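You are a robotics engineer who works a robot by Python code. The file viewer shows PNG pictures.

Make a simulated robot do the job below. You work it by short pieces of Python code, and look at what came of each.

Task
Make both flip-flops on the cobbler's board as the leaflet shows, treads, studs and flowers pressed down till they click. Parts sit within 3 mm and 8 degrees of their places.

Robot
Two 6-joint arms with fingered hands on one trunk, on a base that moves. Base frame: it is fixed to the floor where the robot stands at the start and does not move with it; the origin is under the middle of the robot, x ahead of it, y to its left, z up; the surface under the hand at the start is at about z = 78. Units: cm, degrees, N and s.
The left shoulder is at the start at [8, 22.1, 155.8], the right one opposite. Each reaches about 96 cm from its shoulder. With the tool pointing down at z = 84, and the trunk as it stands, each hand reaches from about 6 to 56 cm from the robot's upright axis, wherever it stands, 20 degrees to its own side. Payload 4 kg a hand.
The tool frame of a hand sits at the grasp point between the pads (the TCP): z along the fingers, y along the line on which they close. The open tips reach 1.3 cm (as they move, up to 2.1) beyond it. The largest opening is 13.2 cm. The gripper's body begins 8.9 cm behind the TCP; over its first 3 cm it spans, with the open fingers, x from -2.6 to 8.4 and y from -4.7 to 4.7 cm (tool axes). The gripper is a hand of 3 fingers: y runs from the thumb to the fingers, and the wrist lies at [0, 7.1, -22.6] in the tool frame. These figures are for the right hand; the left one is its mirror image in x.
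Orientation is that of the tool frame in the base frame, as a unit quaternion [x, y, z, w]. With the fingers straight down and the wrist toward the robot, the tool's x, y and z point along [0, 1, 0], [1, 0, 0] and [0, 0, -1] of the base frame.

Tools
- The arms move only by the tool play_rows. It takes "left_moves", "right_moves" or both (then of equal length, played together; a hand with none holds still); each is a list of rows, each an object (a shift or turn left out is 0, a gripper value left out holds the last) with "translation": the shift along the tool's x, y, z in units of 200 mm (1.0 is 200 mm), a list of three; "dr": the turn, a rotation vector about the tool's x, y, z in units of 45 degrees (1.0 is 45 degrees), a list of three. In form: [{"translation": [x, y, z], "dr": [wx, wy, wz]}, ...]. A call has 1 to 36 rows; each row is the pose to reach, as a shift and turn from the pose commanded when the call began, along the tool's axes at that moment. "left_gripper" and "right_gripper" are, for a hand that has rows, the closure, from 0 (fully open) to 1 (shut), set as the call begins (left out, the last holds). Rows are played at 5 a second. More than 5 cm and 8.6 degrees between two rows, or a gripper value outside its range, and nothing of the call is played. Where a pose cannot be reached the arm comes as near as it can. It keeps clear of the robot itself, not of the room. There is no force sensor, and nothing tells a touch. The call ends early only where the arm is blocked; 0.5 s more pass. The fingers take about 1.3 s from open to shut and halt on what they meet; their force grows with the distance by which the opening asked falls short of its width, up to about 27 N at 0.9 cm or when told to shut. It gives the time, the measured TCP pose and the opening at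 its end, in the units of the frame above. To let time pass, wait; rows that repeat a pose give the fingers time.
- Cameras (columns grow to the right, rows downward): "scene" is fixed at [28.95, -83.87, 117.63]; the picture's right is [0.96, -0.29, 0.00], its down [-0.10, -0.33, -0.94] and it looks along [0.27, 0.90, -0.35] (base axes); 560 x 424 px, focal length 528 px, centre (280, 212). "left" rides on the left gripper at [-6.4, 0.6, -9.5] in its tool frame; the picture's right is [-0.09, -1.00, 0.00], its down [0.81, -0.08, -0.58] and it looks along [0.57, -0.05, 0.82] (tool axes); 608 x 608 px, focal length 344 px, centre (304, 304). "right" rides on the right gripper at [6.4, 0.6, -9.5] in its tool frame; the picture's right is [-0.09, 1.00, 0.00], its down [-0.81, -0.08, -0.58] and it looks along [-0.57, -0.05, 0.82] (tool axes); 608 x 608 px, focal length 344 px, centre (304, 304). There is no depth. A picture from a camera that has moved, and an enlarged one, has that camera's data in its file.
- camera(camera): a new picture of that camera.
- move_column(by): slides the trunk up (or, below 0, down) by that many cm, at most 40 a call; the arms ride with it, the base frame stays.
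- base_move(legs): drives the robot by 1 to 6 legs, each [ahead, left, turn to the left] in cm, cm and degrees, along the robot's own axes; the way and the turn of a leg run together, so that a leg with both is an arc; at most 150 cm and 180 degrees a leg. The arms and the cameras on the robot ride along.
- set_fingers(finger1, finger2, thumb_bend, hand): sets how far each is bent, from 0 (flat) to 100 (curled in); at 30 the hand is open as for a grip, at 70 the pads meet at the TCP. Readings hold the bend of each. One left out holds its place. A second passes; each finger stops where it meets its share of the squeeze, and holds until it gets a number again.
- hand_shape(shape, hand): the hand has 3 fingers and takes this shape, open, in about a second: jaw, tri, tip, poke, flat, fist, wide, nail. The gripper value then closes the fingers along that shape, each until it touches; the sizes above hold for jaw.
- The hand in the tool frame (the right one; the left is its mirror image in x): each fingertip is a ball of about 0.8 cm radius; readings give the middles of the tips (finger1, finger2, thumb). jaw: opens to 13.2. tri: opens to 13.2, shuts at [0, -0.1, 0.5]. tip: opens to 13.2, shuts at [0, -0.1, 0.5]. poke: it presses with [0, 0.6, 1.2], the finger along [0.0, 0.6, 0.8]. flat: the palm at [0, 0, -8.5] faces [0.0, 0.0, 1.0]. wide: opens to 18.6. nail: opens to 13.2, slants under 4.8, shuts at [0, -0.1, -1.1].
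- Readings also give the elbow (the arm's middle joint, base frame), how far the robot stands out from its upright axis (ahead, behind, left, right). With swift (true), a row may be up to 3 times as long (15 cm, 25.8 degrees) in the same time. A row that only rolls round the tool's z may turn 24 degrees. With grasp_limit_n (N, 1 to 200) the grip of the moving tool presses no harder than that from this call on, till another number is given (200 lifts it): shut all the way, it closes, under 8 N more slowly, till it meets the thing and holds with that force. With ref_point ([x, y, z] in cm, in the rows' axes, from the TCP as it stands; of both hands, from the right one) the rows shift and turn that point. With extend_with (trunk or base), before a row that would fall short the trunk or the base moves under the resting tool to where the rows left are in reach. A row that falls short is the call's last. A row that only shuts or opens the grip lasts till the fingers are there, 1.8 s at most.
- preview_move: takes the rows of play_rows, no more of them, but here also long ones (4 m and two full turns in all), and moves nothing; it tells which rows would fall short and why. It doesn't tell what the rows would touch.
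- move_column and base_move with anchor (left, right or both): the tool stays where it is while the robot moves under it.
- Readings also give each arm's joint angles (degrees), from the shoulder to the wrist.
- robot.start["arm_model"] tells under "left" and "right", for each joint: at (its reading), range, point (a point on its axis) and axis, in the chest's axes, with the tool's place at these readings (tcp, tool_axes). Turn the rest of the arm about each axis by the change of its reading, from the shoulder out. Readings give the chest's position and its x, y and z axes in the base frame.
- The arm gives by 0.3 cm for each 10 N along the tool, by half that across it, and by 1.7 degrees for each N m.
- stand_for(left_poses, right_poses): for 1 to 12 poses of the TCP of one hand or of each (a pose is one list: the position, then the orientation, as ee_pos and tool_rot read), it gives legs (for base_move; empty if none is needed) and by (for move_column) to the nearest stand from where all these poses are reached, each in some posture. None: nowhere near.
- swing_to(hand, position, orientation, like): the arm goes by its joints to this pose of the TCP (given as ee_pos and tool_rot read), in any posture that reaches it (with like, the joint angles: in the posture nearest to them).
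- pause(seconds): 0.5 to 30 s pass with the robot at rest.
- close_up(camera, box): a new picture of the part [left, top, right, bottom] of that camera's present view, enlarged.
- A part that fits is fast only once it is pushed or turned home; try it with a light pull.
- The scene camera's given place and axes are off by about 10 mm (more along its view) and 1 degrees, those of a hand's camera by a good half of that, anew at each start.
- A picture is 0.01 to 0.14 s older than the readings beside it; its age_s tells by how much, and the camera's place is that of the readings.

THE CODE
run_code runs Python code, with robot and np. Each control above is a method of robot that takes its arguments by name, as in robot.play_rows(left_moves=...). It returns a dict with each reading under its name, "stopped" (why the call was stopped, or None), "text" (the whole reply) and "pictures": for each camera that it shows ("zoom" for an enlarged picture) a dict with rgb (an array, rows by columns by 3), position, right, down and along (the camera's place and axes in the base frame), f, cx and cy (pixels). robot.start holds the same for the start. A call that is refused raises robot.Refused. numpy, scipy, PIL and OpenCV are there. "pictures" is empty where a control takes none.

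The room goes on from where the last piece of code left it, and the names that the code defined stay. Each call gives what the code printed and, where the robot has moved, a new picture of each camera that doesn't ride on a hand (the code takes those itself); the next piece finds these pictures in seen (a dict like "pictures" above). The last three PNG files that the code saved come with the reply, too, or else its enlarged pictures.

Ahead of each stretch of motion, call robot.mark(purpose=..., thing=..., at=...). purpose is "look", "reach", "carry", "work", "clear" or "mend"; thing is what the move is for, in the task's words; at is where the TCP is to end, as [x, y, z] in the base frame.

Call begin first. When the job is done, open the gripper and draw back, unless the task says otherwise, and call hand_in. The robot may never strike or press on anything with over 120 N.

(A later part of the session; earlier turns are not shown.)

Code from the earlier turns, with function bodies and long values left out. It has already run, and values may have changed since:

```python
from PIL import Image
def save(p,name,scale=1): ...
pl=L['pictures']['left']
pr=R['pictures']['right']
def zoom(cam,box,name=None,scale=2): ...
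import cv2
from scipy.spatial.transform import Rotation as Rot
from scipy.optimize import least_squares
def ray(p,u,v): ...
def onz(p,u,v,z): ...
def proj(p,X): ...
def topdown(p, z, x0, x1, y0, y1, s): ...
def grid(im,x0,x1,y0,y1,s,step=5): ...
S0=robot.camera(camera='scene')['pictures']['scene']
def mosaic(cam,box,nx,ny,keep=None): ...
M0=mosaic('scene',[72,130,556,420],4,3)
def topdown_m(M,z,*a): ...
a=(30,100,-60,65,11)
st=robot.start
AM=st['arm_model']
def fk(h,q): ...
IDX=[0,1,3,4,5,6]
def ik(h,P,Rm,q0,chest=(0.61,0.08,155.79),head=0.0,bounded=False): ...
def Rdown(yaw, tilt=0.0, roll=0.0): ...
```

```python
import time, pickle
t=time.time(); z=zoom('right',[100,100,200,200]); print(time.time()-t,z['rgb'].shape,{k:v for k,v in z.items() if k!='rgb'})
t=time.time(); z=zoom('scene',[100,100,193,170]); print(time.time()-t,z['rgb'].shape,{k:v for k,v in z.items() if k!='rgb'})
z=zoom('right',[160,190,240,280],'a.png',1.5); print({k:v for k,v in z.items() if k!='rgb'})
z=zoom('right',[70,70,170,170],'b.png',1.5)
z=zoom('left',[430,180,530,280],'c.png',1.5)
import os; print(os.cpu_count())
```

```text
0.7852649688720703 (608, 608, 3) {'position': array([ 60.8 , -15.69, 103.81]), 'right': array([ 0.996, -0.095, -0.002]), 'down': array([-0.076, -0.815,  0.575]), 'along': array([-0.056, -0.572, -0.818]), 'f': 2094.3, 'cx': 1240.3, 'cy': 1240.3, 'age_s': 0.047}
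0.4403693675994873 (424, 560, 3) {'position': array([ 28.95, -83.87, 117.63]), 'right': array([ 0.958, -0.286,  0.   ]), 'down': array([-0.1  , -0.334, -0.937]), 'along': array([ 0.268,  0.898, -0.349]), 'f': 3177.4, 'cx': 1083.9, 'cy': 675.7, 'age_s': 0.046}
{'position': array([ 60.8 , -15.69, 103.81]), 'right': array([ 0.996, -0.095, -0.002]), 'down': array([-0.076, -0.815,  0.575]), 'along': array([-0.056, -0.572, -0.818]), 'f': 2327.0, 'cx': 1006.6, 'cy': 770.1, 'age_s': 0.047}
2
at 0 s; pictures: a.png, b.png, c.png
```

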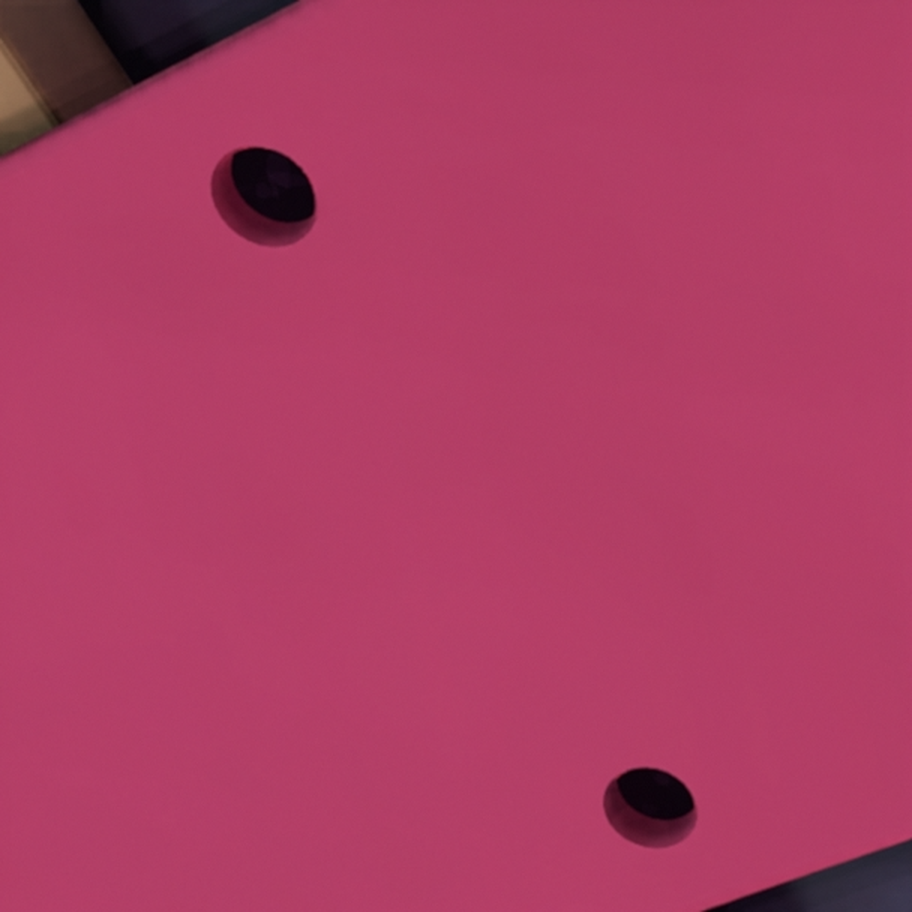

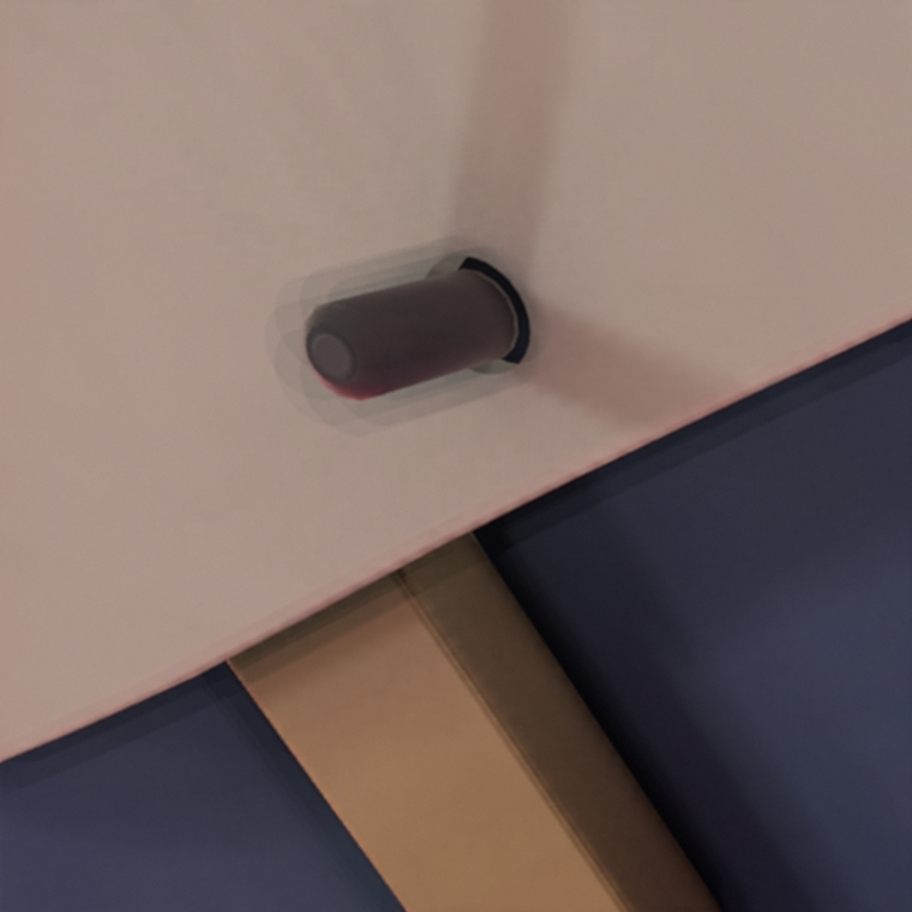

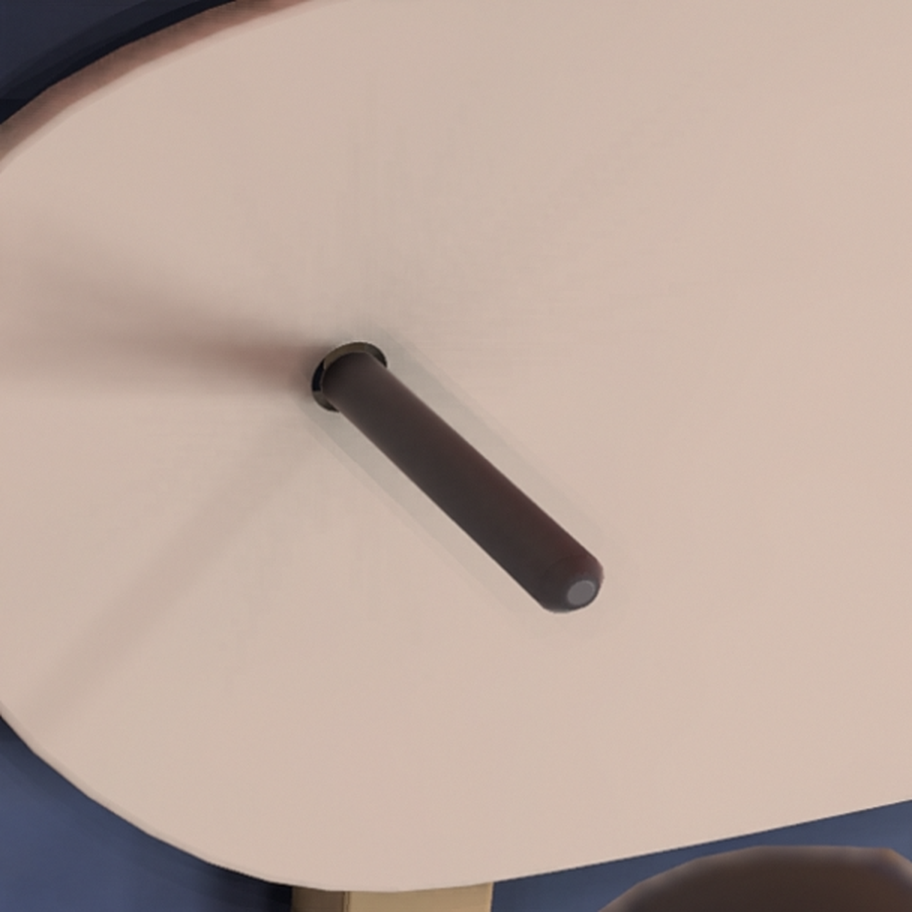

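```python
lib='''
def hires(cam,k=4,box=None):
    p0=robot.camera(camera=cam)['pictures'][cam]
    H,W=p0['rgb'].shape[:2]
    out=cv2.resize(np.asarray(p0['rgb']).astype(np.uint8),(W*k,H*k),interpolation=cv2.INTER_CUBIC)
    if box is None: box=[0,0,W,H]
    tw,th=W/k,H/k
    nx=max(1,int(np.ceil((box[2]-box[0]-4)/(tw-4)))); ny=max(1,int(np.ceil((box[3]-box[1]-4)/(th-4))))
    xs=np.linspace(box[0],box[2]-tw,nx) if nx>1 else [(box[0]+box[2]-tw)/2]
    ys=np.linspace(box[1],box[3]-th,ny) if ny>1 else [(box[1]+box[3]-th)/2]
    base=out.copy()
    for y in ys:
        for x in xs:
            x=min(max(x,0),W-tw); y=min(max(y,0),H-th)
            z=robot.close_up(camera=cam,box=[float(x),float(y),float(x+tw),float(y+th)])['pictures']['zoom']
            s=p0['f']*k/z['f']
            ox=p0['cx']*k-z['cx']*s; oy=p0['cy']*k-z['cy']*s
            x0=max(0,int(np.ceil(ox))+2); y0=max(0,int(np.ceil(oy))+2); x1=min(W*k,int(ox+W*s)-2); y1=min(H*k,int(oy+H*s)-2)
            A=np.array([[s,0,ox+.5*s-.5-x0],[0,s,oy+.5*s-.5-y0]])
            t=cv2.warpAffine(np.asarray(z['rgb']).astype(np.uint8),A,(x1-x0,y1-y0),flags=cv2.INTER_CUBIC,borderMode=cv2.BORDER_REPLICATE)
            g=base[y0:y1,x0:x1].reshape(-1,3).mean(0)/np.maximum(t.reshape(-1,3).mean(0),1)
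            out[y0:y1,x0:x1]=np.clip(t*g,0,255)
    v={kk:np.array(p0[kk],float) for kk in('position','right','down','along')}
    v.update(rgb=out,f=p0['f']*k,cx=p0['cx']*k,cy=p0['cy']*k,cam=cam,k=k)
    return v
'''
exec(lib)
V={}
t=time.time()
V['s0']=hires('scene',6,[72,130,556,420])
V['l0']=hires('left',4,[0,0,608,456])
V['r0']=hires('right',4,[0,0,608,456])
print(time.time()-t)
def crop(v,box,name,W=1100):
    x0,y0,x1,y1=[int(b) for b in box]
    im=v['rgb'][max(y0,0):y1,max(x0,0):x1]
    s=W/max(im.shape[:2]); Image.fromarray(cv2.resize(im,None,fx=s,fy=s,interpolation=cv2.INTER_AREA if s<1 else cv2.INTER_CUBIC)).save(name)
    return s
crop(V['s0'],[400,750,3360,2544],'a.png',1480)
crop(V['l0'],[0,0,2432,1824],'b.png',1216)
crop(V['r0'],[0,0,2432,1824],'c.png',1216)
```

```text
39.25190234184265
at 0 s; pictures: a.png, b.png, c.png
```

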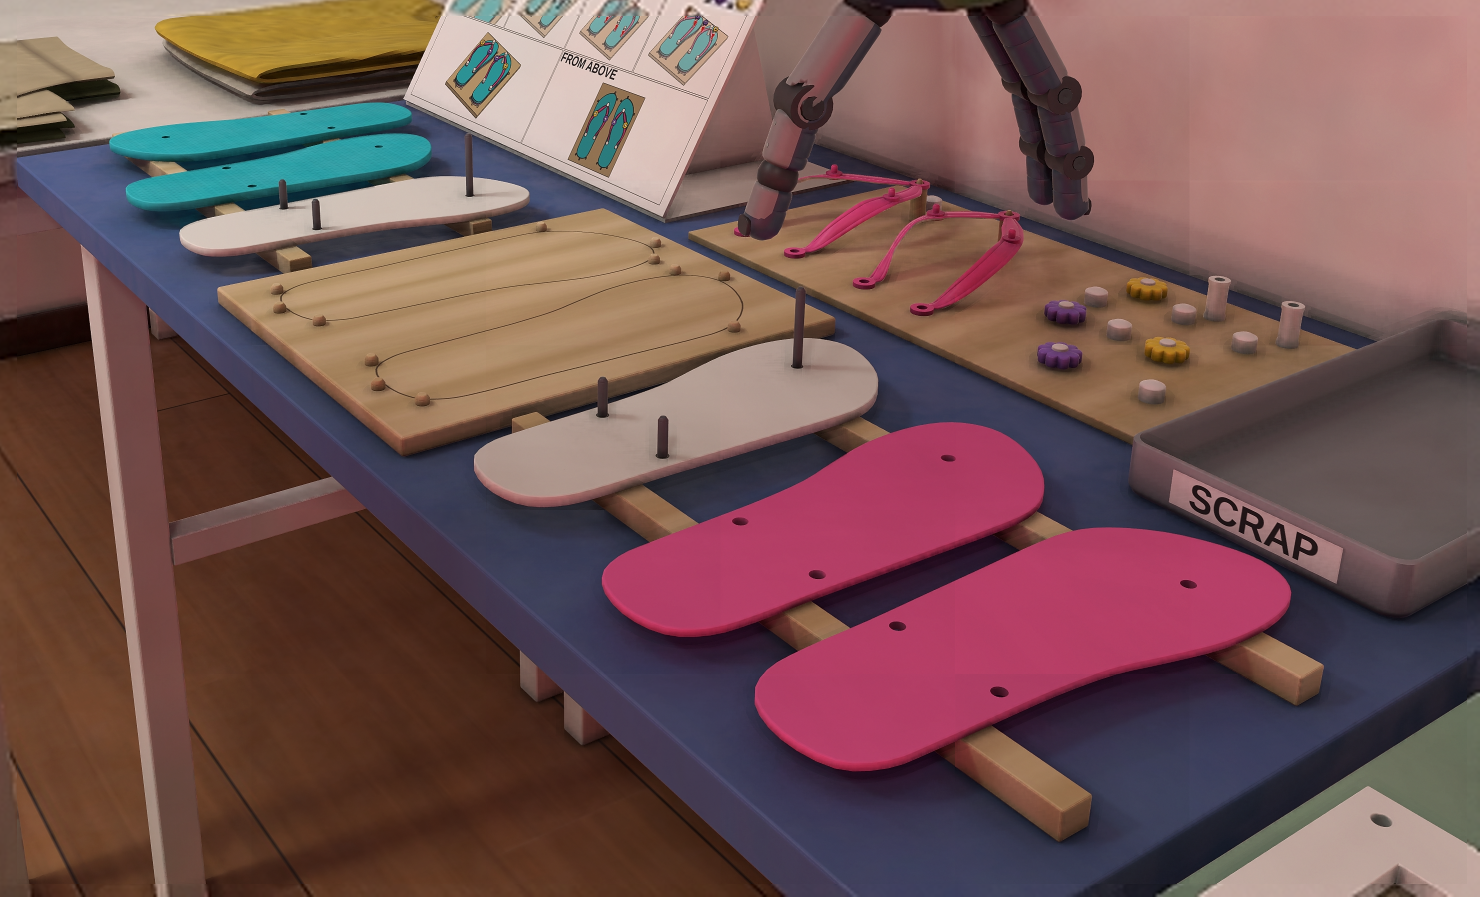

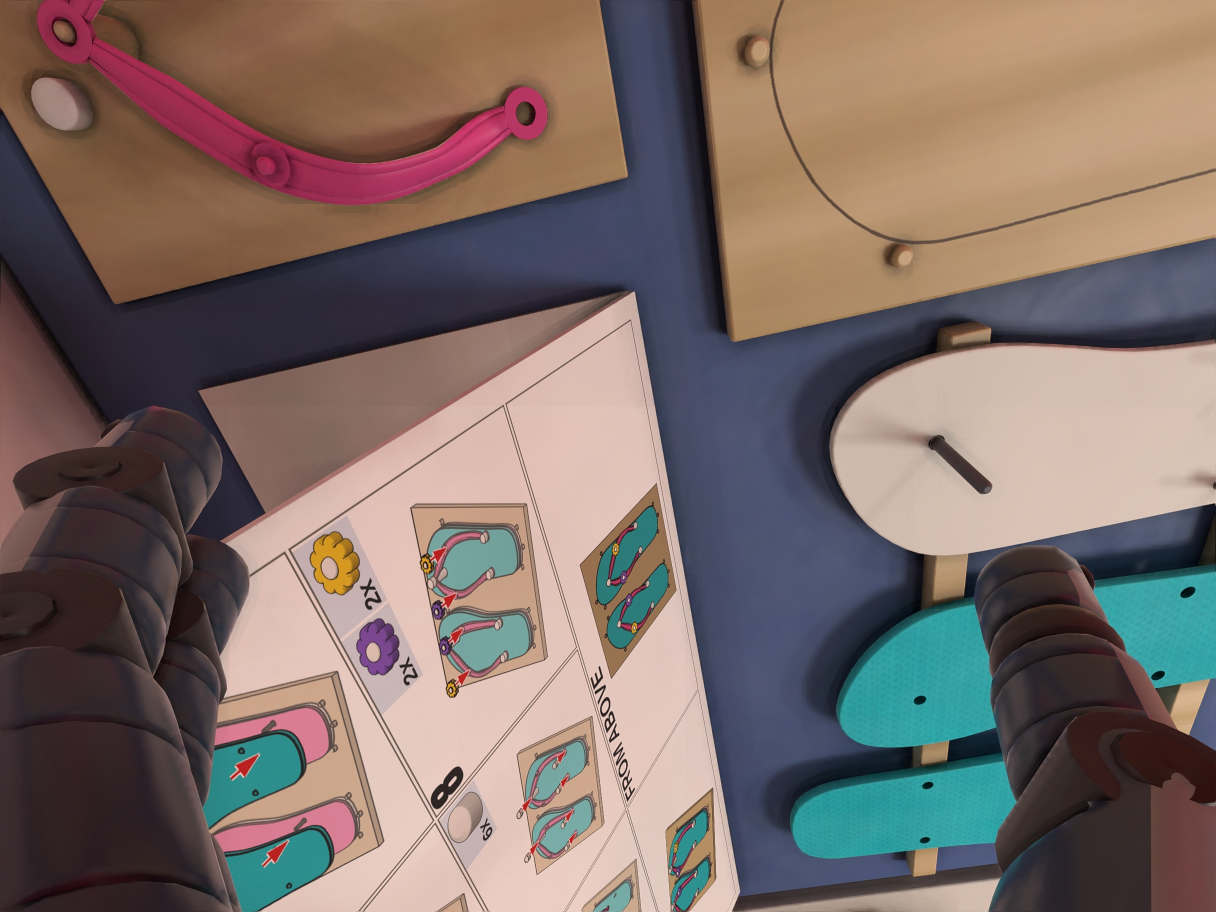

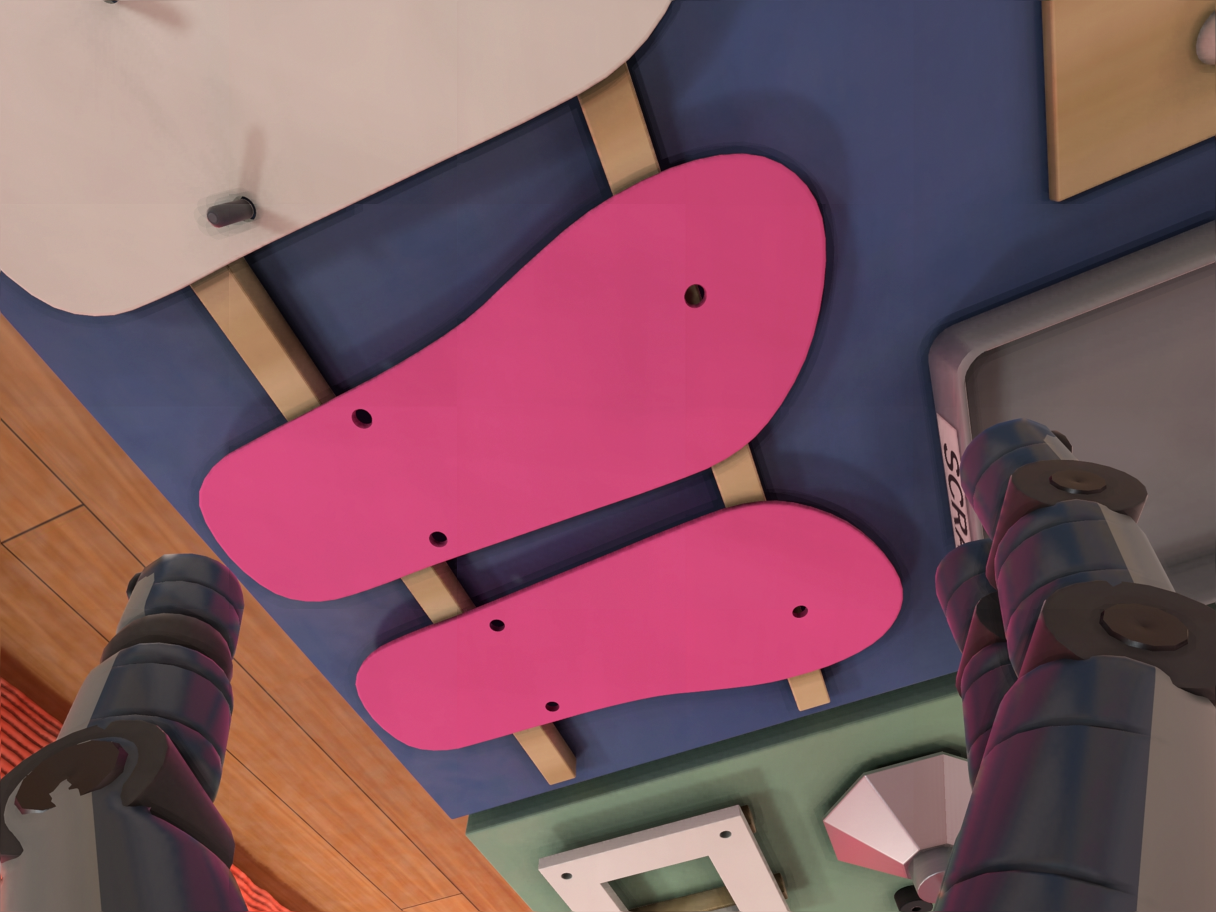

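```python
lib2='''
from scipy.ndimage import map_coordinates, gaussian_filter, gaussian_filter1d
def samp(v,X,order=1):
    uv=proj(v,X)-.5
    return np.stack([map_coordinates(v['rgb'][...,c],[uv[...,1],uv[...,0]],order=order,mode='nearest',output=float) for c in range(3)],-1)
def circ(v,X,r,tol=0.12,sign=1,arc=None,fixr=False,ex=None,ey=None,iters=3,outer=True):
    # circle on a level plane through X; sign=+1 brighter outside, -1 darker outside, 0 any colour step
    X=np.array(X,float); ex=np.array([1,0,0.]) if ex is None else ex; ey=np.array([0,1,0.]) if ey is None else ey
    th=np.radians(np.arange(0,360,4.))
    if arc is not None:
        d=np.asarray(v['position'])-X; a0=np.arctan2(d@ey,d@ex)
        if arc<0: a0+=np.pi
        th=a0+np.radians(np.linspace(-abs(arc),abs(arc),70))
    D=np.cos(th)[:,None]*ex+np.sin(th)[:,None]*ey
    r0=r
    for it in range(iters):
        w=tol if it==0 else max(tol*0.5**it,0.035)
        rs=np.arange(max(r-w-0.03,0.005),r+w+0.03,0.004)
        I=samp(v,X+D[:,None,:]*rs[None,:,None])
        I=np.log(I+12)
        G=gaussian_filter1d(I,2.5,axis=1,order=1)
        g=np.linalg.norm(G,axis=-1) if sign==0 else np.maximum(sign*G.sum(-1),0)
        g[:,:5]=0; g[:,-5:]=0
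        rr=[];ww=[]
        for gi in g:
            k=np.argmax(gi)
            if outer:
                pk=[j for j in range(1,len(gi)-1) if gi[j]>=gi[j-1] and gi[j]>gi[j+1] and gi[j]>0.3*gi[k]]
                if pk: k=pk[-1]
            rr.append(rs[k]); ww.append(gi[k])
        rr=np.array(rr); P=np.c_[rr*np.cos(th),rr*np.sin(th)]
        f=lambda x:np.linalg.norm(P-x[:2],axis=1)-(r0 if fixr else x[2])
        s=least_squares(f,[0,0,r],loss='soft_l1',f_scale=0.02); s=least_squares(f,s.x,loss='cauchy',f_scale=0.008)
        pts=X+P[:,:1]*ex+P[:,1:]*ey
        X=X+s.x[0]*ex+s.x[1]*ey; r=r0 if fixr else s.x[2]
    return dict(X=X,uv=proj(v,X),r=r,q=float(np.median(np.abs(s.fun))),pts=pts,ex=ex,ey=ey)
def sheet(items,name,n=6,sz=220,half=0.8):
    # items: (label,view,result) ; tiles of the raw picture with the fitted circle
    tiles=[]
    for lab,v,c in items:
        X=c['X']; uv=proj(v,X); d=(X-v['position'])@v['along']; h=max(half,c.get('r',0)*1.6)*v['f']/d; s=sz/(2*h)
        A=np.array([[s,0,sz/2-.5-(uv[0]-.5)*s],[0,s,sz/2-.5-(uv[1]-.5)*s]])
        t=cv2.warpAffine(v['rgb'],A,(sz,sz),flags=cv2.INTER_CUBIC)
        if c.get('r',0)>0:
            th=np.radians(np.arange(0,360,15.)); ex=c.get('ex',np.array([1,0,0.])); ey=c.get('ey',np.array([0,1,0.]))
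            Q=(proj(v,X+c['r']*(np.cos(th)[:,None]*ex+np.sin(th)[:,None]*ey))-uv)*s+sz/2-.5
            for q in Q: cv2.circle(t,(int(q[0]*16),int(q[1]*16)),14,(0,255,0),-1,cv2.LINE_AA,4)
        cv2.drawMarker(t,(sz//2,sz//2),(255,255,0),cv2.MARKER_CROSS,7,1)
        cv2.putText(t,lab,(3,14),0,.45,(255,255,255),1,cv2.LINE_AA)
        tiles.append(t)
    n=min(n,len(tiles))
    while len(tiles)%n: tiles.append(np.zeros((sz,sz,3),np.uint8))
    Image.fromarray(np.vstack([np.hstack(tiles[i:i+n]) for i in range(0,len(tiles),n)])).save(name)
'''
exec(lib2)
pk={'s0':{'pR_t':(948,458),'pR_i':(740,521),'pR_o':(817,575),'pL_t':(1188,584),'pL_o':(897,626),'pL_i':(999,692),
'tR_t':(378,146),'tR_i':(227,167),'tR_o':(252,186),'tL_t':(165,137),'tL_i':(303,113.5),'tL_o':(331,127.5),
'wL_t':(469,193.5),'wL_o':(283,207),'wL_i':(316,227.5),'wR_t':(797,365),'wR_i':(602,414),'wR_o':(662,455)},
'l0':{'tR_t':(920,699),'tR_o':(1187,592),'tR_i':(1158,675),'tL_o':(927,785),'tL_i':(924,840),'wL_t':(936,442),'wL_t^':(987,489),'gL1':(757,49),'gL0':(903,256)},
'r0':{'pR_t':(695,296),'pR_i':(362,418),'pR_o':(438,539),'pL_t':(800,611),'pL_o':(497,625),'pL_i':(552,706),'wR_o':(245,209),'wR_o^':(213,216)}}
OB={}
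items=[]
for vn in pk:
    v=V[vn]
    for n,(a,b) in pk[vn].items():
        u,w=(a*2+400,b*2+750) if vn=='s0' else (a*2,b*2)
        if n[0]=='g': c=circ(v,onz(v,u,w,80.1),0.25,tol=.1,sign=-1,outer=False)
        elif n[-1]=='^': c=circ(v,onz(v,u,w,85 if '_t' in n else 82.3),0.125,tol=.06,sign=-1,outer=False)
        elif n[0]=='w': c=circ(v,onz(v,u,w,80.1),0.35,tol=.2,arc=110,fixr=True)
        else: c=circ(v,onz(v,u,w,80.1),0.35,tol=.25 if vn=='s0' else .12)
        OB[vn,n]=c['uv']; items.append((vn+' '+n,v,c)); print(vn,n,c['X'],round(c['r'],3),round(c['q'],3))
sheet(items,'a.png',7,200)
```

```text
s0 pR_t [ 64.627 -19.33   80.1  ] 0.369 0.007
s0 pR_i [ 52.278 -22.32   80.1  ] 0.378 0.007
s0 pR_o [ 53.947 -27.708  80.1  ] 0.376 0.005
s0 pL_t [ 69.246 -33.114  80.1  ] 0.344 0.004
s0 pL_o [ 55.603 -32.434  80.1  ] 0.346 0.004
s0 pL_i [ 57.456 -37.759  80.1  ] 0.347 0.004
s0 tR_t [44.634 45.584 80.1  ] 0.308 0.023
s0 tR_i [32.018 42.939 80.1  ] 0.341 0.015
s0 tR_o [33.687 37.41  80.1  ] 0.329 0.028
s0 tL_t [27.485 53.686 80.1  ] 0.327 0.02
s0 tL_i [39.573 58.08  80.1  ] 0.326 0.024
s0 tL_o [41.462 52.654 80.1  ] 0.339 0.017
s0 wL_t [49.466 30.642 80.1  ] 0.35 0.02
s0 wL_o [35.606 31.218 80.1  ] 0.35 0.017
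s0 wL_i [37.498 25.823 80.1  ] 0.35 0.018
s0 wR_t [61.538 -6.494 80.1  ] 0.35 0.009
s0 wR_i [49.085 -9.466 80.1  ] 0.35 0.008
s0 wR_o [ 50.767 -14.896  80.1  ] 0.35 0.004
l0 tR_t [45.275 41.469 80.1  ] 0.32 0.007
l0 tR_o [34.772 33.423 80.1  ] 0.319 0.006
l0 tR_i [33.306 38.614 80.1  ] 0.317 0.006
l0 tL_o [42.37  48.172 80.1  ] 0.316 0.009
l0 tL_i [40.67 53.32 80.1 ] 0.318 0.008
l0 wL_t [49.7   27.153 80.1  ] 0.35 0.008
l0 wL_t^ [49.856 27.005 85.   ] 0.105 0.003
l0 gL1 [60.007 15.14  80.1  ] 0.25 0.003
l0 gL0 [53.445 20.438 80.1  ] 0.249 0.006
r0 pR_t [ 63.108 -20.432  80.1  ] 0.347 0.004
r0 pR_i [ 51.303 -23.348  80.1  ] 0.347 0.004
r0 pR_o [ 52.838 -28.376  80.1  ] 0.342 0.003
r0 pL_t [ 67.232 -33.223  80.1  ] 0.305 0.005
r0 pL_o [ 54.363 -32.745  80.1  ] 0.306 0.005
r0 pL_i [ 56.054 -37.644  80.1  ] 0.302 0.007
r0 wR_o [ 49.696 -16.739  80.1  ] 0.35 0.008
r0 wR_o^ [ 49.805 -16.754  82.3  ] 0.111 0.003
at 0 s; pictures: a.png
```

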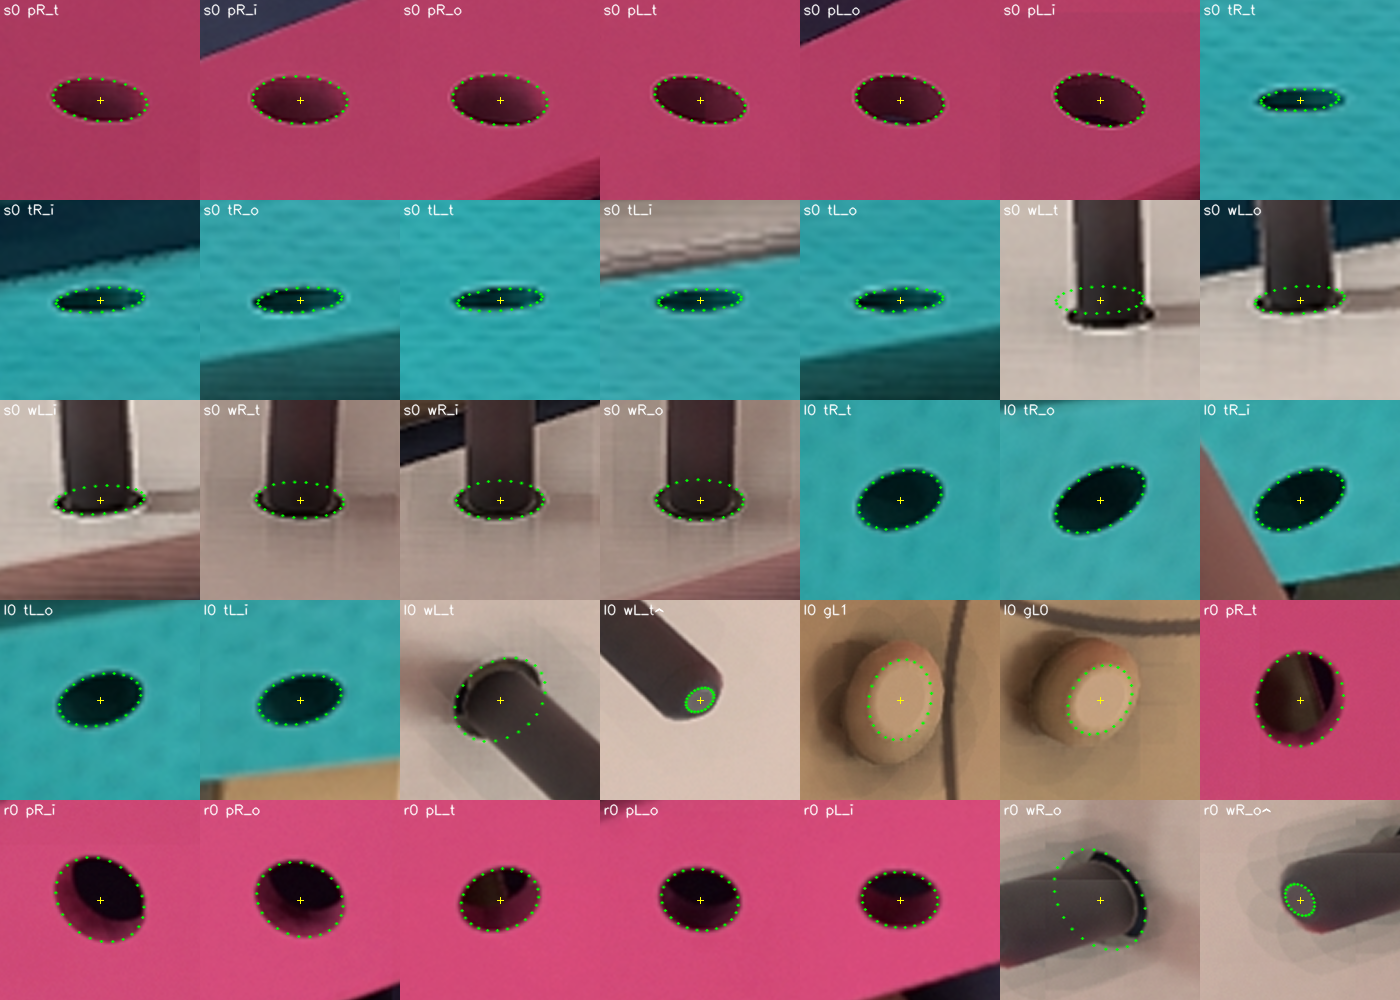

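```python
v=V['s0']; c=circ(v,onz(v,469*2+400+1,193.5*2+750+3,80.1),0.35,tol=.12,arc=110,fixr=True); OB['s0','wL_t']=c['uv']
items=[('wLt',v,c)]
# pin tips and pegs in the scene view
tips={'wL_t^':(468.5,133),'wL_o^':(282,180),'wL_i^':(315,199),'wR_t^':(801,288),'wR_i^':(603,377.5),'wR_o^':(663.5,416.5)}
pegs={'gL0':(541,224.5),'gL1':(656,239.5),'gL2':(654.5,256.5),'gL3':(319.5,317.5),'gL4':(279.5,305),'gL5':(277.5,286),
'gR0':(734,323.5),'gR1':(724,272.5),'gR2':(675,267),'gR3':(372,355.5),'gR4':(378,381),'gR5':(422.5,396)}
for n,(a,b) in {**tips,**pegs}.items():
    items.append((n,v,dict(X=onz(v,a*2+400,b*2+750,80.1),r=0.25 if n[0]=='g' else .11)))
sheet(items,'a.png',7,200)
```

```text
at 0 s; pictures: a.png
```

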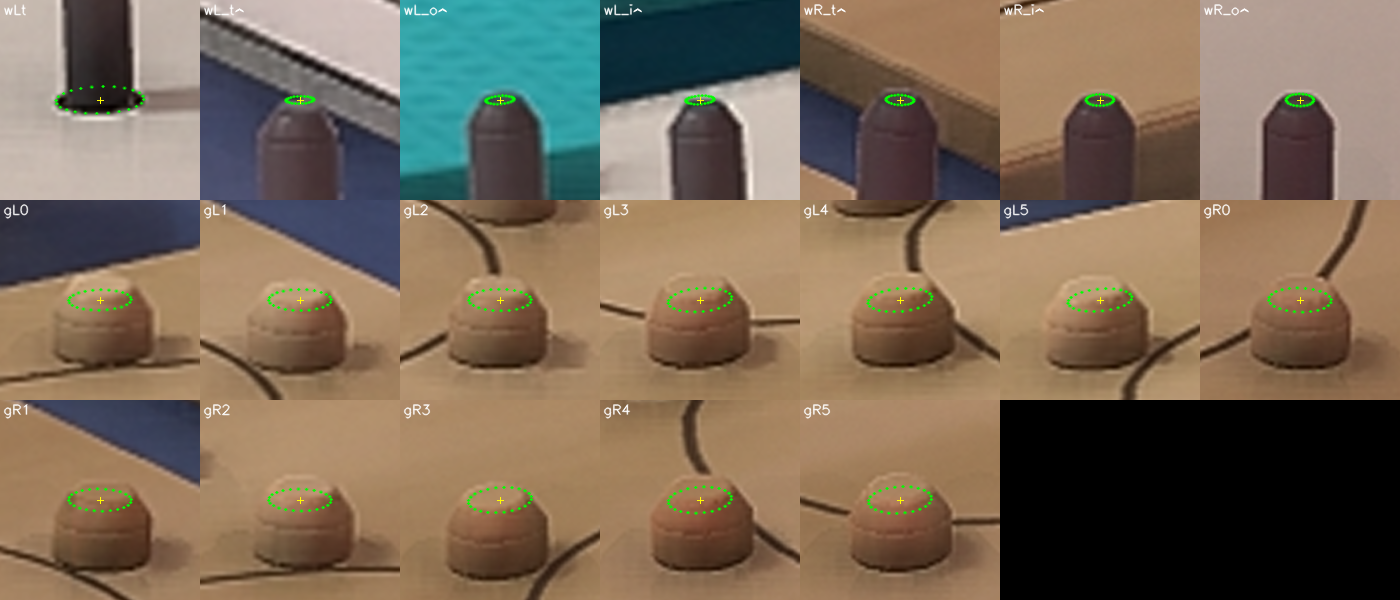

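```python
def tilefix(v,X,dx,dy,sz=200,half=.8):
    d=(X-v['position'])@v['along']; s=sz/(2*half*v['f']/d); return proj(v,X)+np.array([dx,dy])/s
off={'wL_t^':(1,6),'wL_o^':(5,-4),'wL_i^':(6,2),'wR_t^':(-2,-2),'wR_i^':(0,0),'wR_o^':(0,0),'gL0':(2,-15),'gL1':(-3,-8),'gL2':(-2,-13),'gL3':(-2,-15),'gL4':(3,-16),'gL5':(-4,-12),'gR0':(0,-14),'gR1':(3,-14),'gR2':(4,-15),'gR3':(-1,-4),'gR4':(2,-14),'gR5':(1,-12)}
for n,vv,c in items[1:]: OB['s0',n]=tilefix(vv,c['X'],*off[n])
lib3='''
def R2(a): a=np.radians(a); return np.array([[np.cos(a),-np.sin(a)],[np.sin(a),np.cos(a)]])
def pat(P,side,k):
    a=P['pat']; s=1 if side=='R' else -1
    if k=='t': return np.zeros(2)
    if k=='i': return np.array([-a[0],s*a[1]])
    return np.array([-a[0],s*a[2]])
def LM(n,P=None):
    P=PAR if P is None else P
    if n in P: return P[n]
    if n[0]=='g':
        s=1 if n[1]=='L' else -1; q=P['pegs'][2*int(n[2]):2*int(n[2])+2]*[1,s]
        return np.r_[P['board'][:2]+R2(P['board'][2])@q,P['zg'][0]]
    part,k=n.split('_'); x=P[part]
    z=P['z'+part][0] if 'z'+part in P else P['z'+part[0]][0]
    if k[-1]=='^': z=z+P['hpin'][0 if k[0]=='t' else 1]
    return np.r_[x[:2]+R2(x[2])@pat(P,part[1],k[0]),z]
def corr(v,P=None,vn=None):
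    P=PAR if P is None else P
    R=np.c_[v['right'],v['down'],v['along']]; U,_,Wt=np.linalg.svd(R); R=U@Wt
    m=P['m_'+v['cam']]
    pos=v['position']+R@m[:3]; R=R@Rot.from_rotvec(np.radians(m[3:])).as_matrix()
    if vn is not None and 'e_'+vn in P:
        e=P['e_'+vn]; pos=pos+e[:3]; R=Rot.from_rotvec(np.radians(e[3:])).as_matrix()@R
    o=dict(v); o.update(position=pos,right=R[:,0],down=R[:,1],along=R[:,2]); return o
def CV(vn): return corr(V[vn],PAR,vn)
EXTRA=[]
def BA(free=None,verbose=True):
    vns=sorted({vn for vn,n in OB})
    for vn in vns:
        if V[vn]['cam']!='scene' and 'e_'+vn not in PAR: PAR['e_'+vn]=np.zeros(6); PRI['e_'+vn]=(np.zeros(6),np.array(V[vn].get('sig',[.08,.08,.08,.12,.12,.12])))
    keys=[k for k in PAR if free is None or k in free]
    sl={};i=0
    for k in keys: PAR[k]=np.array(PAR[k],float); sl[k]=slice(i,i+len(PAR[k])); i+=len(PAR[k])
    x0=np.concatenate([PAR[k] for k in keys])
    byv={vn:[n for a,n in OB if a==vn] for vn in vns}
    uvs={vn:np.array([OB[vn,n] for n in byv[vn]]) for vn in vns}
    sg={vn:np.array([SIG.get((vn,n),0.12)*V[vn]['k'] for n in byv[vn]])[:,None] for vn in vns}
    names=sorted({n for a,n in OB})
    def unpack(x):
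        P=dict(PAR)
        for k in keys: P[k]=x[sl[k]]
        return P
    def obsres(P):
        L={n:LM(n,P) for n in names}
        return {vn:(proj(corr(V[vn],P,vn),np.array([L[n] for n in byv[vn]]))-uvs[vn])/sg[vn] for vn in vns}
    def res(x):
        P=unpack(x); r=[]
        for a in obsres(P).values():
            a=a.ravel(); r.append(np.sign(a)*np.sqrt(2*4*(np.sqrt(1+a*a/4)-1)))
        for k in keys:
            if k in PRI: r.append((P[k]-PRI[k][0])/PRI[k][1])
            else: r.append((P[k]-PAR[k])/50)
        for f in EXTRA: r.append(np.atleast_1d(f(P)))
        return np.concatenate(r)
    s=least_squares(res,x0,method='lm',max_nfev=25*len(x0),xtol=1e-7,ftol=1e-6)
    PAR.update({k:s.x[sl[k]].copy() for k in keys})
    sd=np.sqrt(np.diag(np.linalg.inv(s.jac.T@s.jac)))
    SD.update({k:sd[sl[k]] for k in keys})
    if verbose:
        print('cost',round(s.cost,1),'n',len(s.fun)-len(x0))
        for vn,a in obsres(PAR).items():
            bad=[(n,np.round(x*g/V[vn]['k'],2).tolist()) for n,x,g in zip(byv[vn],a,sg[vn]) if np.abs(x).max()>3]
            if bad: print(vn,'rms',round(np.sqrt((a**2).mean()),2),bad)
def show(*ks):
    for k in ks: print(k,PAR[k],'+-',SD.get(k))
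'''
exec(lib3)
SD={}; SIG={}
PAR={'m_scene':np.zeros(6),'m_left':np.zeros(6),'m_right':np.zeros(6),'pat':np.array([12.6,0.8,-4.7]),'zw':[80.1],'zp':[80.],'zt':[80.4],'zg':[80.1],'hpin':[5,2.2],
'pR':[64,-20,17],'pL':[68,-33,17],'tR':[45,42,17],'tL':[28,50,197],'wL':[49.5,28,17],'wR':[61,-8,17],'board':[48.5,8,17]}
bp=[]
for i in range(6):
    a=onz(V['s0'],*OB['s0','gL%d'%i],80.3)[:2]; b=onz(V['s0'],*OB['s0','gR%d'%i],80.3)[:2]
    a=R2(-17)@(a-[48.5,8]); b=R2(-17)@(b-[48.5,8])*[1,-1]; print(a,b); bp+=list((a+b)/2)
PAR['pegs']=np.array(bp)
PRI={'m_scene':(np.zeros(6),np.array([.7,.7,1.4,.7,.7,.7])),'m_left':(np.zeros(6),np.array([.4,.4,.7,.45,.45,.45])),'m_right':(np.zeros(6),np.array([.4,.4,.7,.45,.45,.45]))}
# gauge: rear holes level in the sole frame, pegs centred along the board
EXTRA[:]=[lambda P:(P['pegs'][2]+P['pegs'][8])/0.01]
for vn,n in OB:
    if vn=='s0' and (n[0]=='g' or n[-1]=='^'): SIG[vn,n]=0.2
BA(); show(*PAR.keys())
```

```text
[ 8.439 11.919] [ 8.893 10.689]
[13.42  4.53] [13.636  3.285]
[11.467  1.822] [11.536  0.614]
[-11.881   4.311] [-11.712   3.039]
[-13.124   7.642] [-12.825   6.324]
[-12.071  10.797] [-11.642   9.523]
cost 13.4 n 107
m_scene [-1.04   1.187  1.294  0.237  0.754 -0.403] +- [0.435 0.445 1.022 0.045 0.234 0.096]
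m_left [-0.108 -0.005 -0.554  0.21   0.677 -0.27 ] +- [0.303 0.36  0.385 0.148 0.203 0.232]
m_right [ 0.214  0.101 -0.738 -0.662  0.836  0.269] +- [0.274 0.336 0.361 0.151 0.213 0.23 ]
pat [12.449  0.592 -4.838] +- [0.148 0.021 0.061]
zw [80.37] +- [0.496]
zp [80.16] +- [0.497]
zt [80.438] +- [0.498]
zg [80.093] +- [0.497]
hpin [4.656 2.095] +- [0.059 0.03 ]
pR [ 63.808 -20.577  16.74 ] +- [0.278 0.374 0.266]
pL [ 68.195 -33.918  18.773] +- [0.306 0.477 0.269]
tR [44.844 40.93  16.344] +- [0.406 0.618 0.274]
tL [ 28.512  48.173 198.886] +- [0.545 0.705 0.313]
wL [49.404 26.618 18.923] +- [0.348 0.477 0.329]
wR [60.715 -8.588 16.762] +- [0.272 0.324 0.278]
board [48.623  6.971 17.818] +- [0.319 0.342 0.266]
pegs [  8.262  10.945  13.063   3.814  11.064   1.191 -11.905   3.543 -13.063   6.714 -11.962   9.775] +- [0.102 0.132 0.155 0.057 0.137 0.045 0.144 0.063 0.155 0.093 0.144 0.126]
e_l0 [ 0.005 -0.004  0.006 -0.017  0.027  0.043] +- [0.079 0.08  0.08  0.116 0.116 0.117]
e_r0 [ 0.009  0.001  0.01  -0.052 -0.055  0.019] +- [0.079 0.08  0.08  0.116 0.116 0.117]
at 0 s; pictures: none, as the robot has not moved
```

```python
def rect(v,o,yaw,z,a0,a1,b0,b1,s):
    # level plane picture in a frame at o, turned by yaw: up=+a, left=+b
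    H=int((a1-a0)*s); W=int((b1-b0)*s)
    A=a1-(np.arange(H)+.5)/s; B=b1-(np.arange(W)+.5)/s
    Q=np.stack(np.broadcast_arrays(A[:,None],B[None,:]),-1)@R2(yaw).T+np.asarray(o)[:2]
    X=np.dstack([Q,np.full((H,W),float(z))]); uv=proj(v,X).astype(np.float32)-.5
    uv[(X-v['position'])@v['along']<=0]=-10
    return cv2.remap(v['rgb'],uv[...,0],uv[...,1],cv2.INTER_LINEAR)
a=(-22,6,-8.5,4.5,36)
im=rect(CV('r0'),PAR['pR'],PAR['pR'][2],PAR['zp'][0],*a)
f=im.astype(float); m=((f[...,0]-f[...,1])>75).astype(np.uint8)
cs,_=cv2.findContours(m,cv2.RETR_EXTERNAL,cv2.CHAIN_APPROX_NONE); c=max(cs,key=cv2.contourArea)[:,0,:].astype(float)
OUT=np.c_[a[1]-(c[:,1]+.5)/a[4],a[3]-(c[:,0]+.5)/a[4]]
from scipy.ndimage import gaussian_filter1d
OUT=gaussian_filter1d(OUT,5,axis=0,mode='wrap')
mo=cv2.moments(OUT.astype(np.float32)); print('centroid',mo['m10']/mo['m00'],mo['m01']/mo['m00'],'area',mo['m00'],OUT.min(0),OUT.max(0))
def edges(x):
    s=np.sign(OUT[:,0]-x); i=np.where(s!=np.roll(s,1))[0]; return OUT[i,1].max(),OUT[i,1].min()
for x in np.arange(-19,4,1.): 
    e=edges(x); print(x,np.round(e,2),round(e[0]-e[1],2))
ims=[grid(im,*a,step=2)]
ims.append(grid(rect(CV('s0'),PAR['wR'],PAR['wR'][2],PAR['zw'][0],*a),*a,step=2))
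ims.append(grid(rect(CV('r0'),PAR['pL'],PAR['pL'][2],PAR['zp'][0],-22,6,-4.5,8.5,36)[:,::-1].copy(),*a,step=2))
Image.fromarray(np.hstack(ims)).save('a.png')
b=(-17,17,-14,14,32)
Image.fromarray(grid(rect(CV('s0'),PAR['board'],PAR['board'][2],PAR['zg'][0]-.6,*b),*b,step=2)).save('b.png')
```

```text
centroid -7.715097325840868 -1.628519873408078 area 191.29167483962274 [-20.735  -6.014] [4.319 3.678]
-19.0 [ 0.95 -5.44] 6.39
-18.0 [ 1.25 -5.73] 6.98
-17.0 [ 1.34 -5.82] 7.16
-16.0 [ 1.41 -5.85] 7.26
-15.0 [ 1.47 -5.85] 7.32
-14.0 [ 1.51 -5.82] 7.33
-13.0 [ 1.58 -5.82] 7.4
-12.0 [ 1.63 -5.85] 7.47
-11.0 [ 1.69 -5.85] 7.54
-10.0 [ 1.77 -5.88] 7.65
-9.0 [ 1.89 -5.9 ] 7.8
-8.0 [ 2.04 -5.93] 7.96
-7.0 [ 2.24 -5.94] 8.18
-6.0 [ 2.54 -5.96] 8.5
-5.0 [ 2.85 -5.99] 8.83
-4.0 [ 3.13 -6.01] 9.14
-3.0 [ 3.39 -6.01] 9.4
-2.0 [ 3.56 -6.01] 9.57
-1.0 [ 3.65 -5.92] 9.57
0.0 [ 3.66 -5.68] 9.35
1.0 [ 3.59 -5.18] 8.77
2.0 [ 3.38 -4.37] 7.75
3.0 [ 2.93 -3.21] 6.14
at 0 s; pictures: a.png, b.png
```

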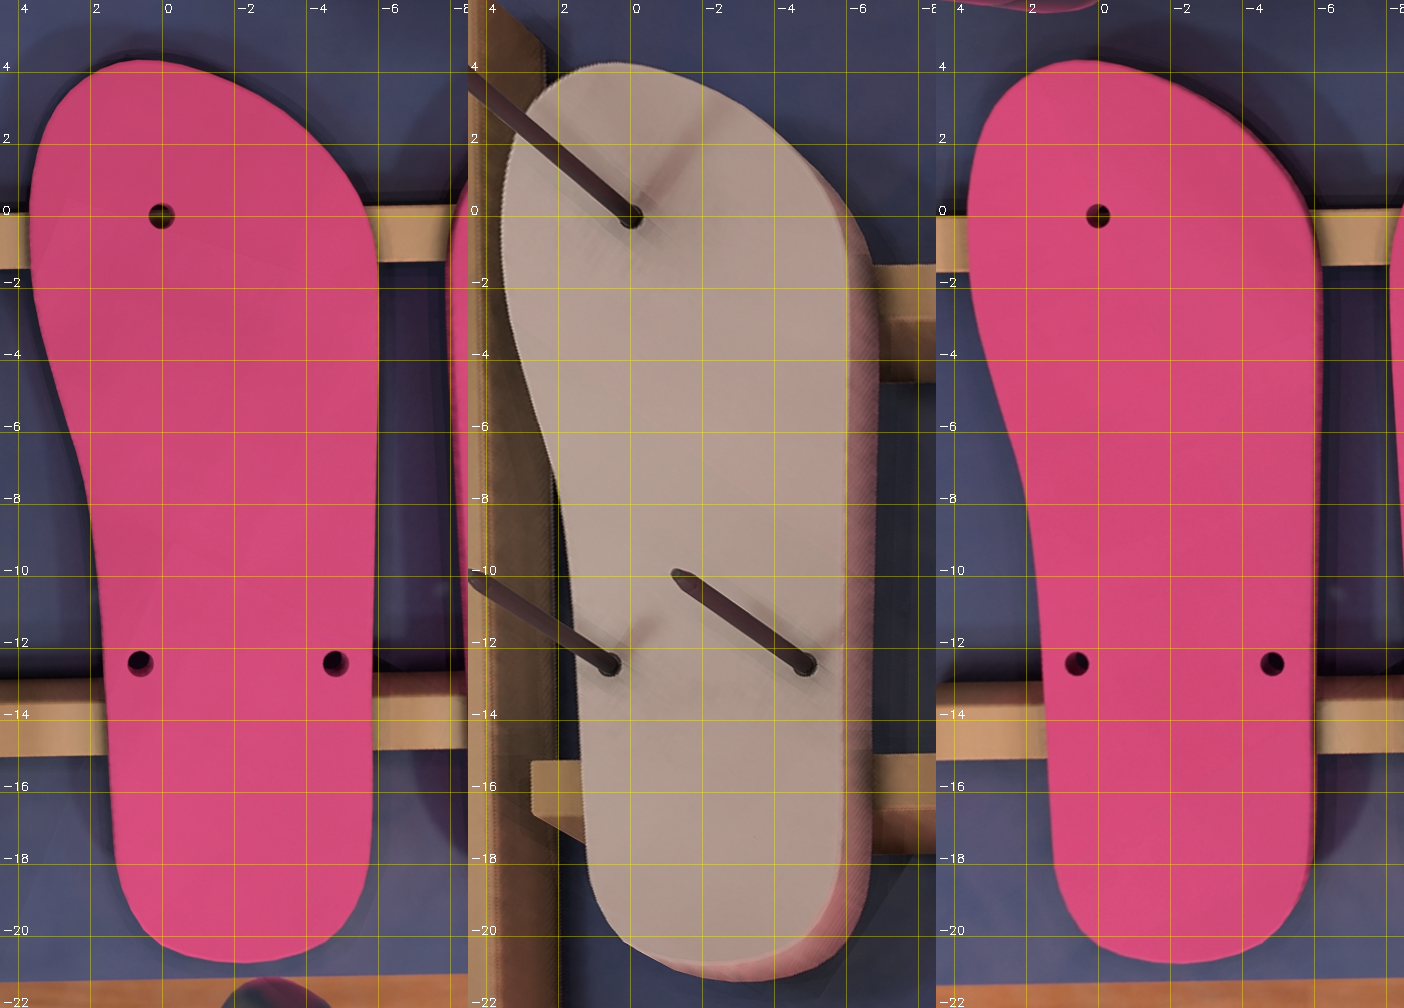

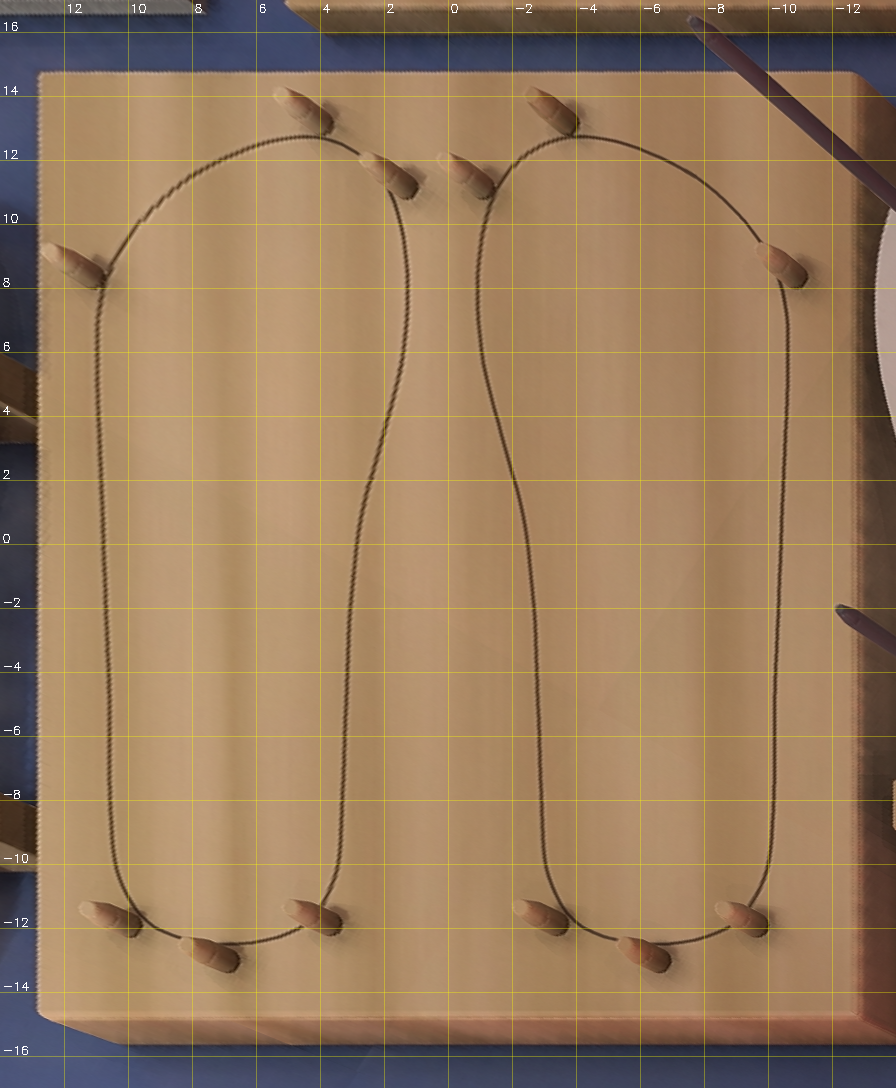

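```python
def pose(r,h): return np.array(r[h+'_ee_pos'],float),Rot.from_quat(r[h+'_tool_rot']).as_matrix()
def tipsW(r,h):
    p,R=pose(r,h); return p+np.array(r[h+'_fingertips'])@R.T
def ball(v,X,r=.8):
    d=X-v['position']; d/=np.linalg.norm(d); ex=np.cross(d,[0,0,1.]) if abs(d[2])<.95 else np.cross(d,[1,0,0.]); ex/=np.linalg.norm(ex); return dict(X=X,r=r,ex=ex,ey=np.cross(d,ex))
sfull=corr(hires('scene',6,[230,70,440,215]))
items=[]
for h in('right','left'):
    for i,X in enumerate(tipsW(st,h)): items.append((h+str(i),sfull,ball(sfull,X)))
for h,vn in(('right','r0'),('left','l0')):
    for i,X in enumerate(tipsW(st,h)): items.append((h+str(i),CV(vn),ball(CV(vn),X)))
sheet(items,'a.png',3,330,half=2.0)
def outW(part,x=None):
    x=PAR[part] if x is None else x
    return (OUT*[1,1 if part[1]=='R' else -1])@R2(x[2]).T+x[:2]
def edgeW(part,a,which,x=None):
    x=PAR[part] if x is None else x
    e=edges(a)[0 if which=='i' else 1]; return R2(x[2])@np.array([a,e*(1 if part[1]=='R' else -1)])+x[:2]
for part,which,other in(('wR','o','pR'),('pR','o','pL'),('wL','o','tR'),('tR','i','tL')):
    print(part,other,[round(np.linalg.norm(outW(other)-edgeW(part,a,which),axis=1).min(),2) for a in(-6,-7,-8,-9,-10,-11,-12)])
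def seat(side):
    G=np.array([LM('g%s%d'%(side,i))[:2] for i in range(6)])
    def f(x):
        O=outW('w'+side,x); return [np.linalg.norm(O-g,axis=1).min()-x[3] for g in G]
    x0=np.r_[PAR['board'][:2]+R2(PAR['board'][2])@[8.2,4.7 if side=='L' else -4.7],PAR['board'][2],.45]
    s=least_squares(f,x0,diff_step=1e-4); return s.x,s.fun
print(seat('L'),seat('R'))
```

```text
wR pR [np.float64(3.56), np.float64(3.87), np.float64(4.17), np.float64(4.45), np.float64(4.62), np.float64(4.77), np.float64(4.85)]
pR pL [np.float64(2.34), np.float64(2.42), np.float64(2.48), np.float64(2.56), np.float64(2.65), np.float64(2.74), np.float64(2.78)]
wL tR [np.float64(3.36), np.float64(3.45), np.float64(3.52), np.float64(3.62), np.float64(3.71), np.float64(3.8), np.float64(3.87)]
tR tL [np.float64(3.4), np.float64(3.63), np.float64(3.76), np.float64(3.84), np.float64(3.91), np.float64(3.95), np.float64(4.01)]
(array([55.   , 14.029, 18.784,  0.521]), array([-0.014,  0.018, -0.014,  0.002,  0.002,  0.006])) (array([57.917,  4.95 , 16.852,  0.521]), array([-0.014,  0.018, -0.014,  0.002,  0.002,  0.006]))
at 0 s; pictures: a.png
```

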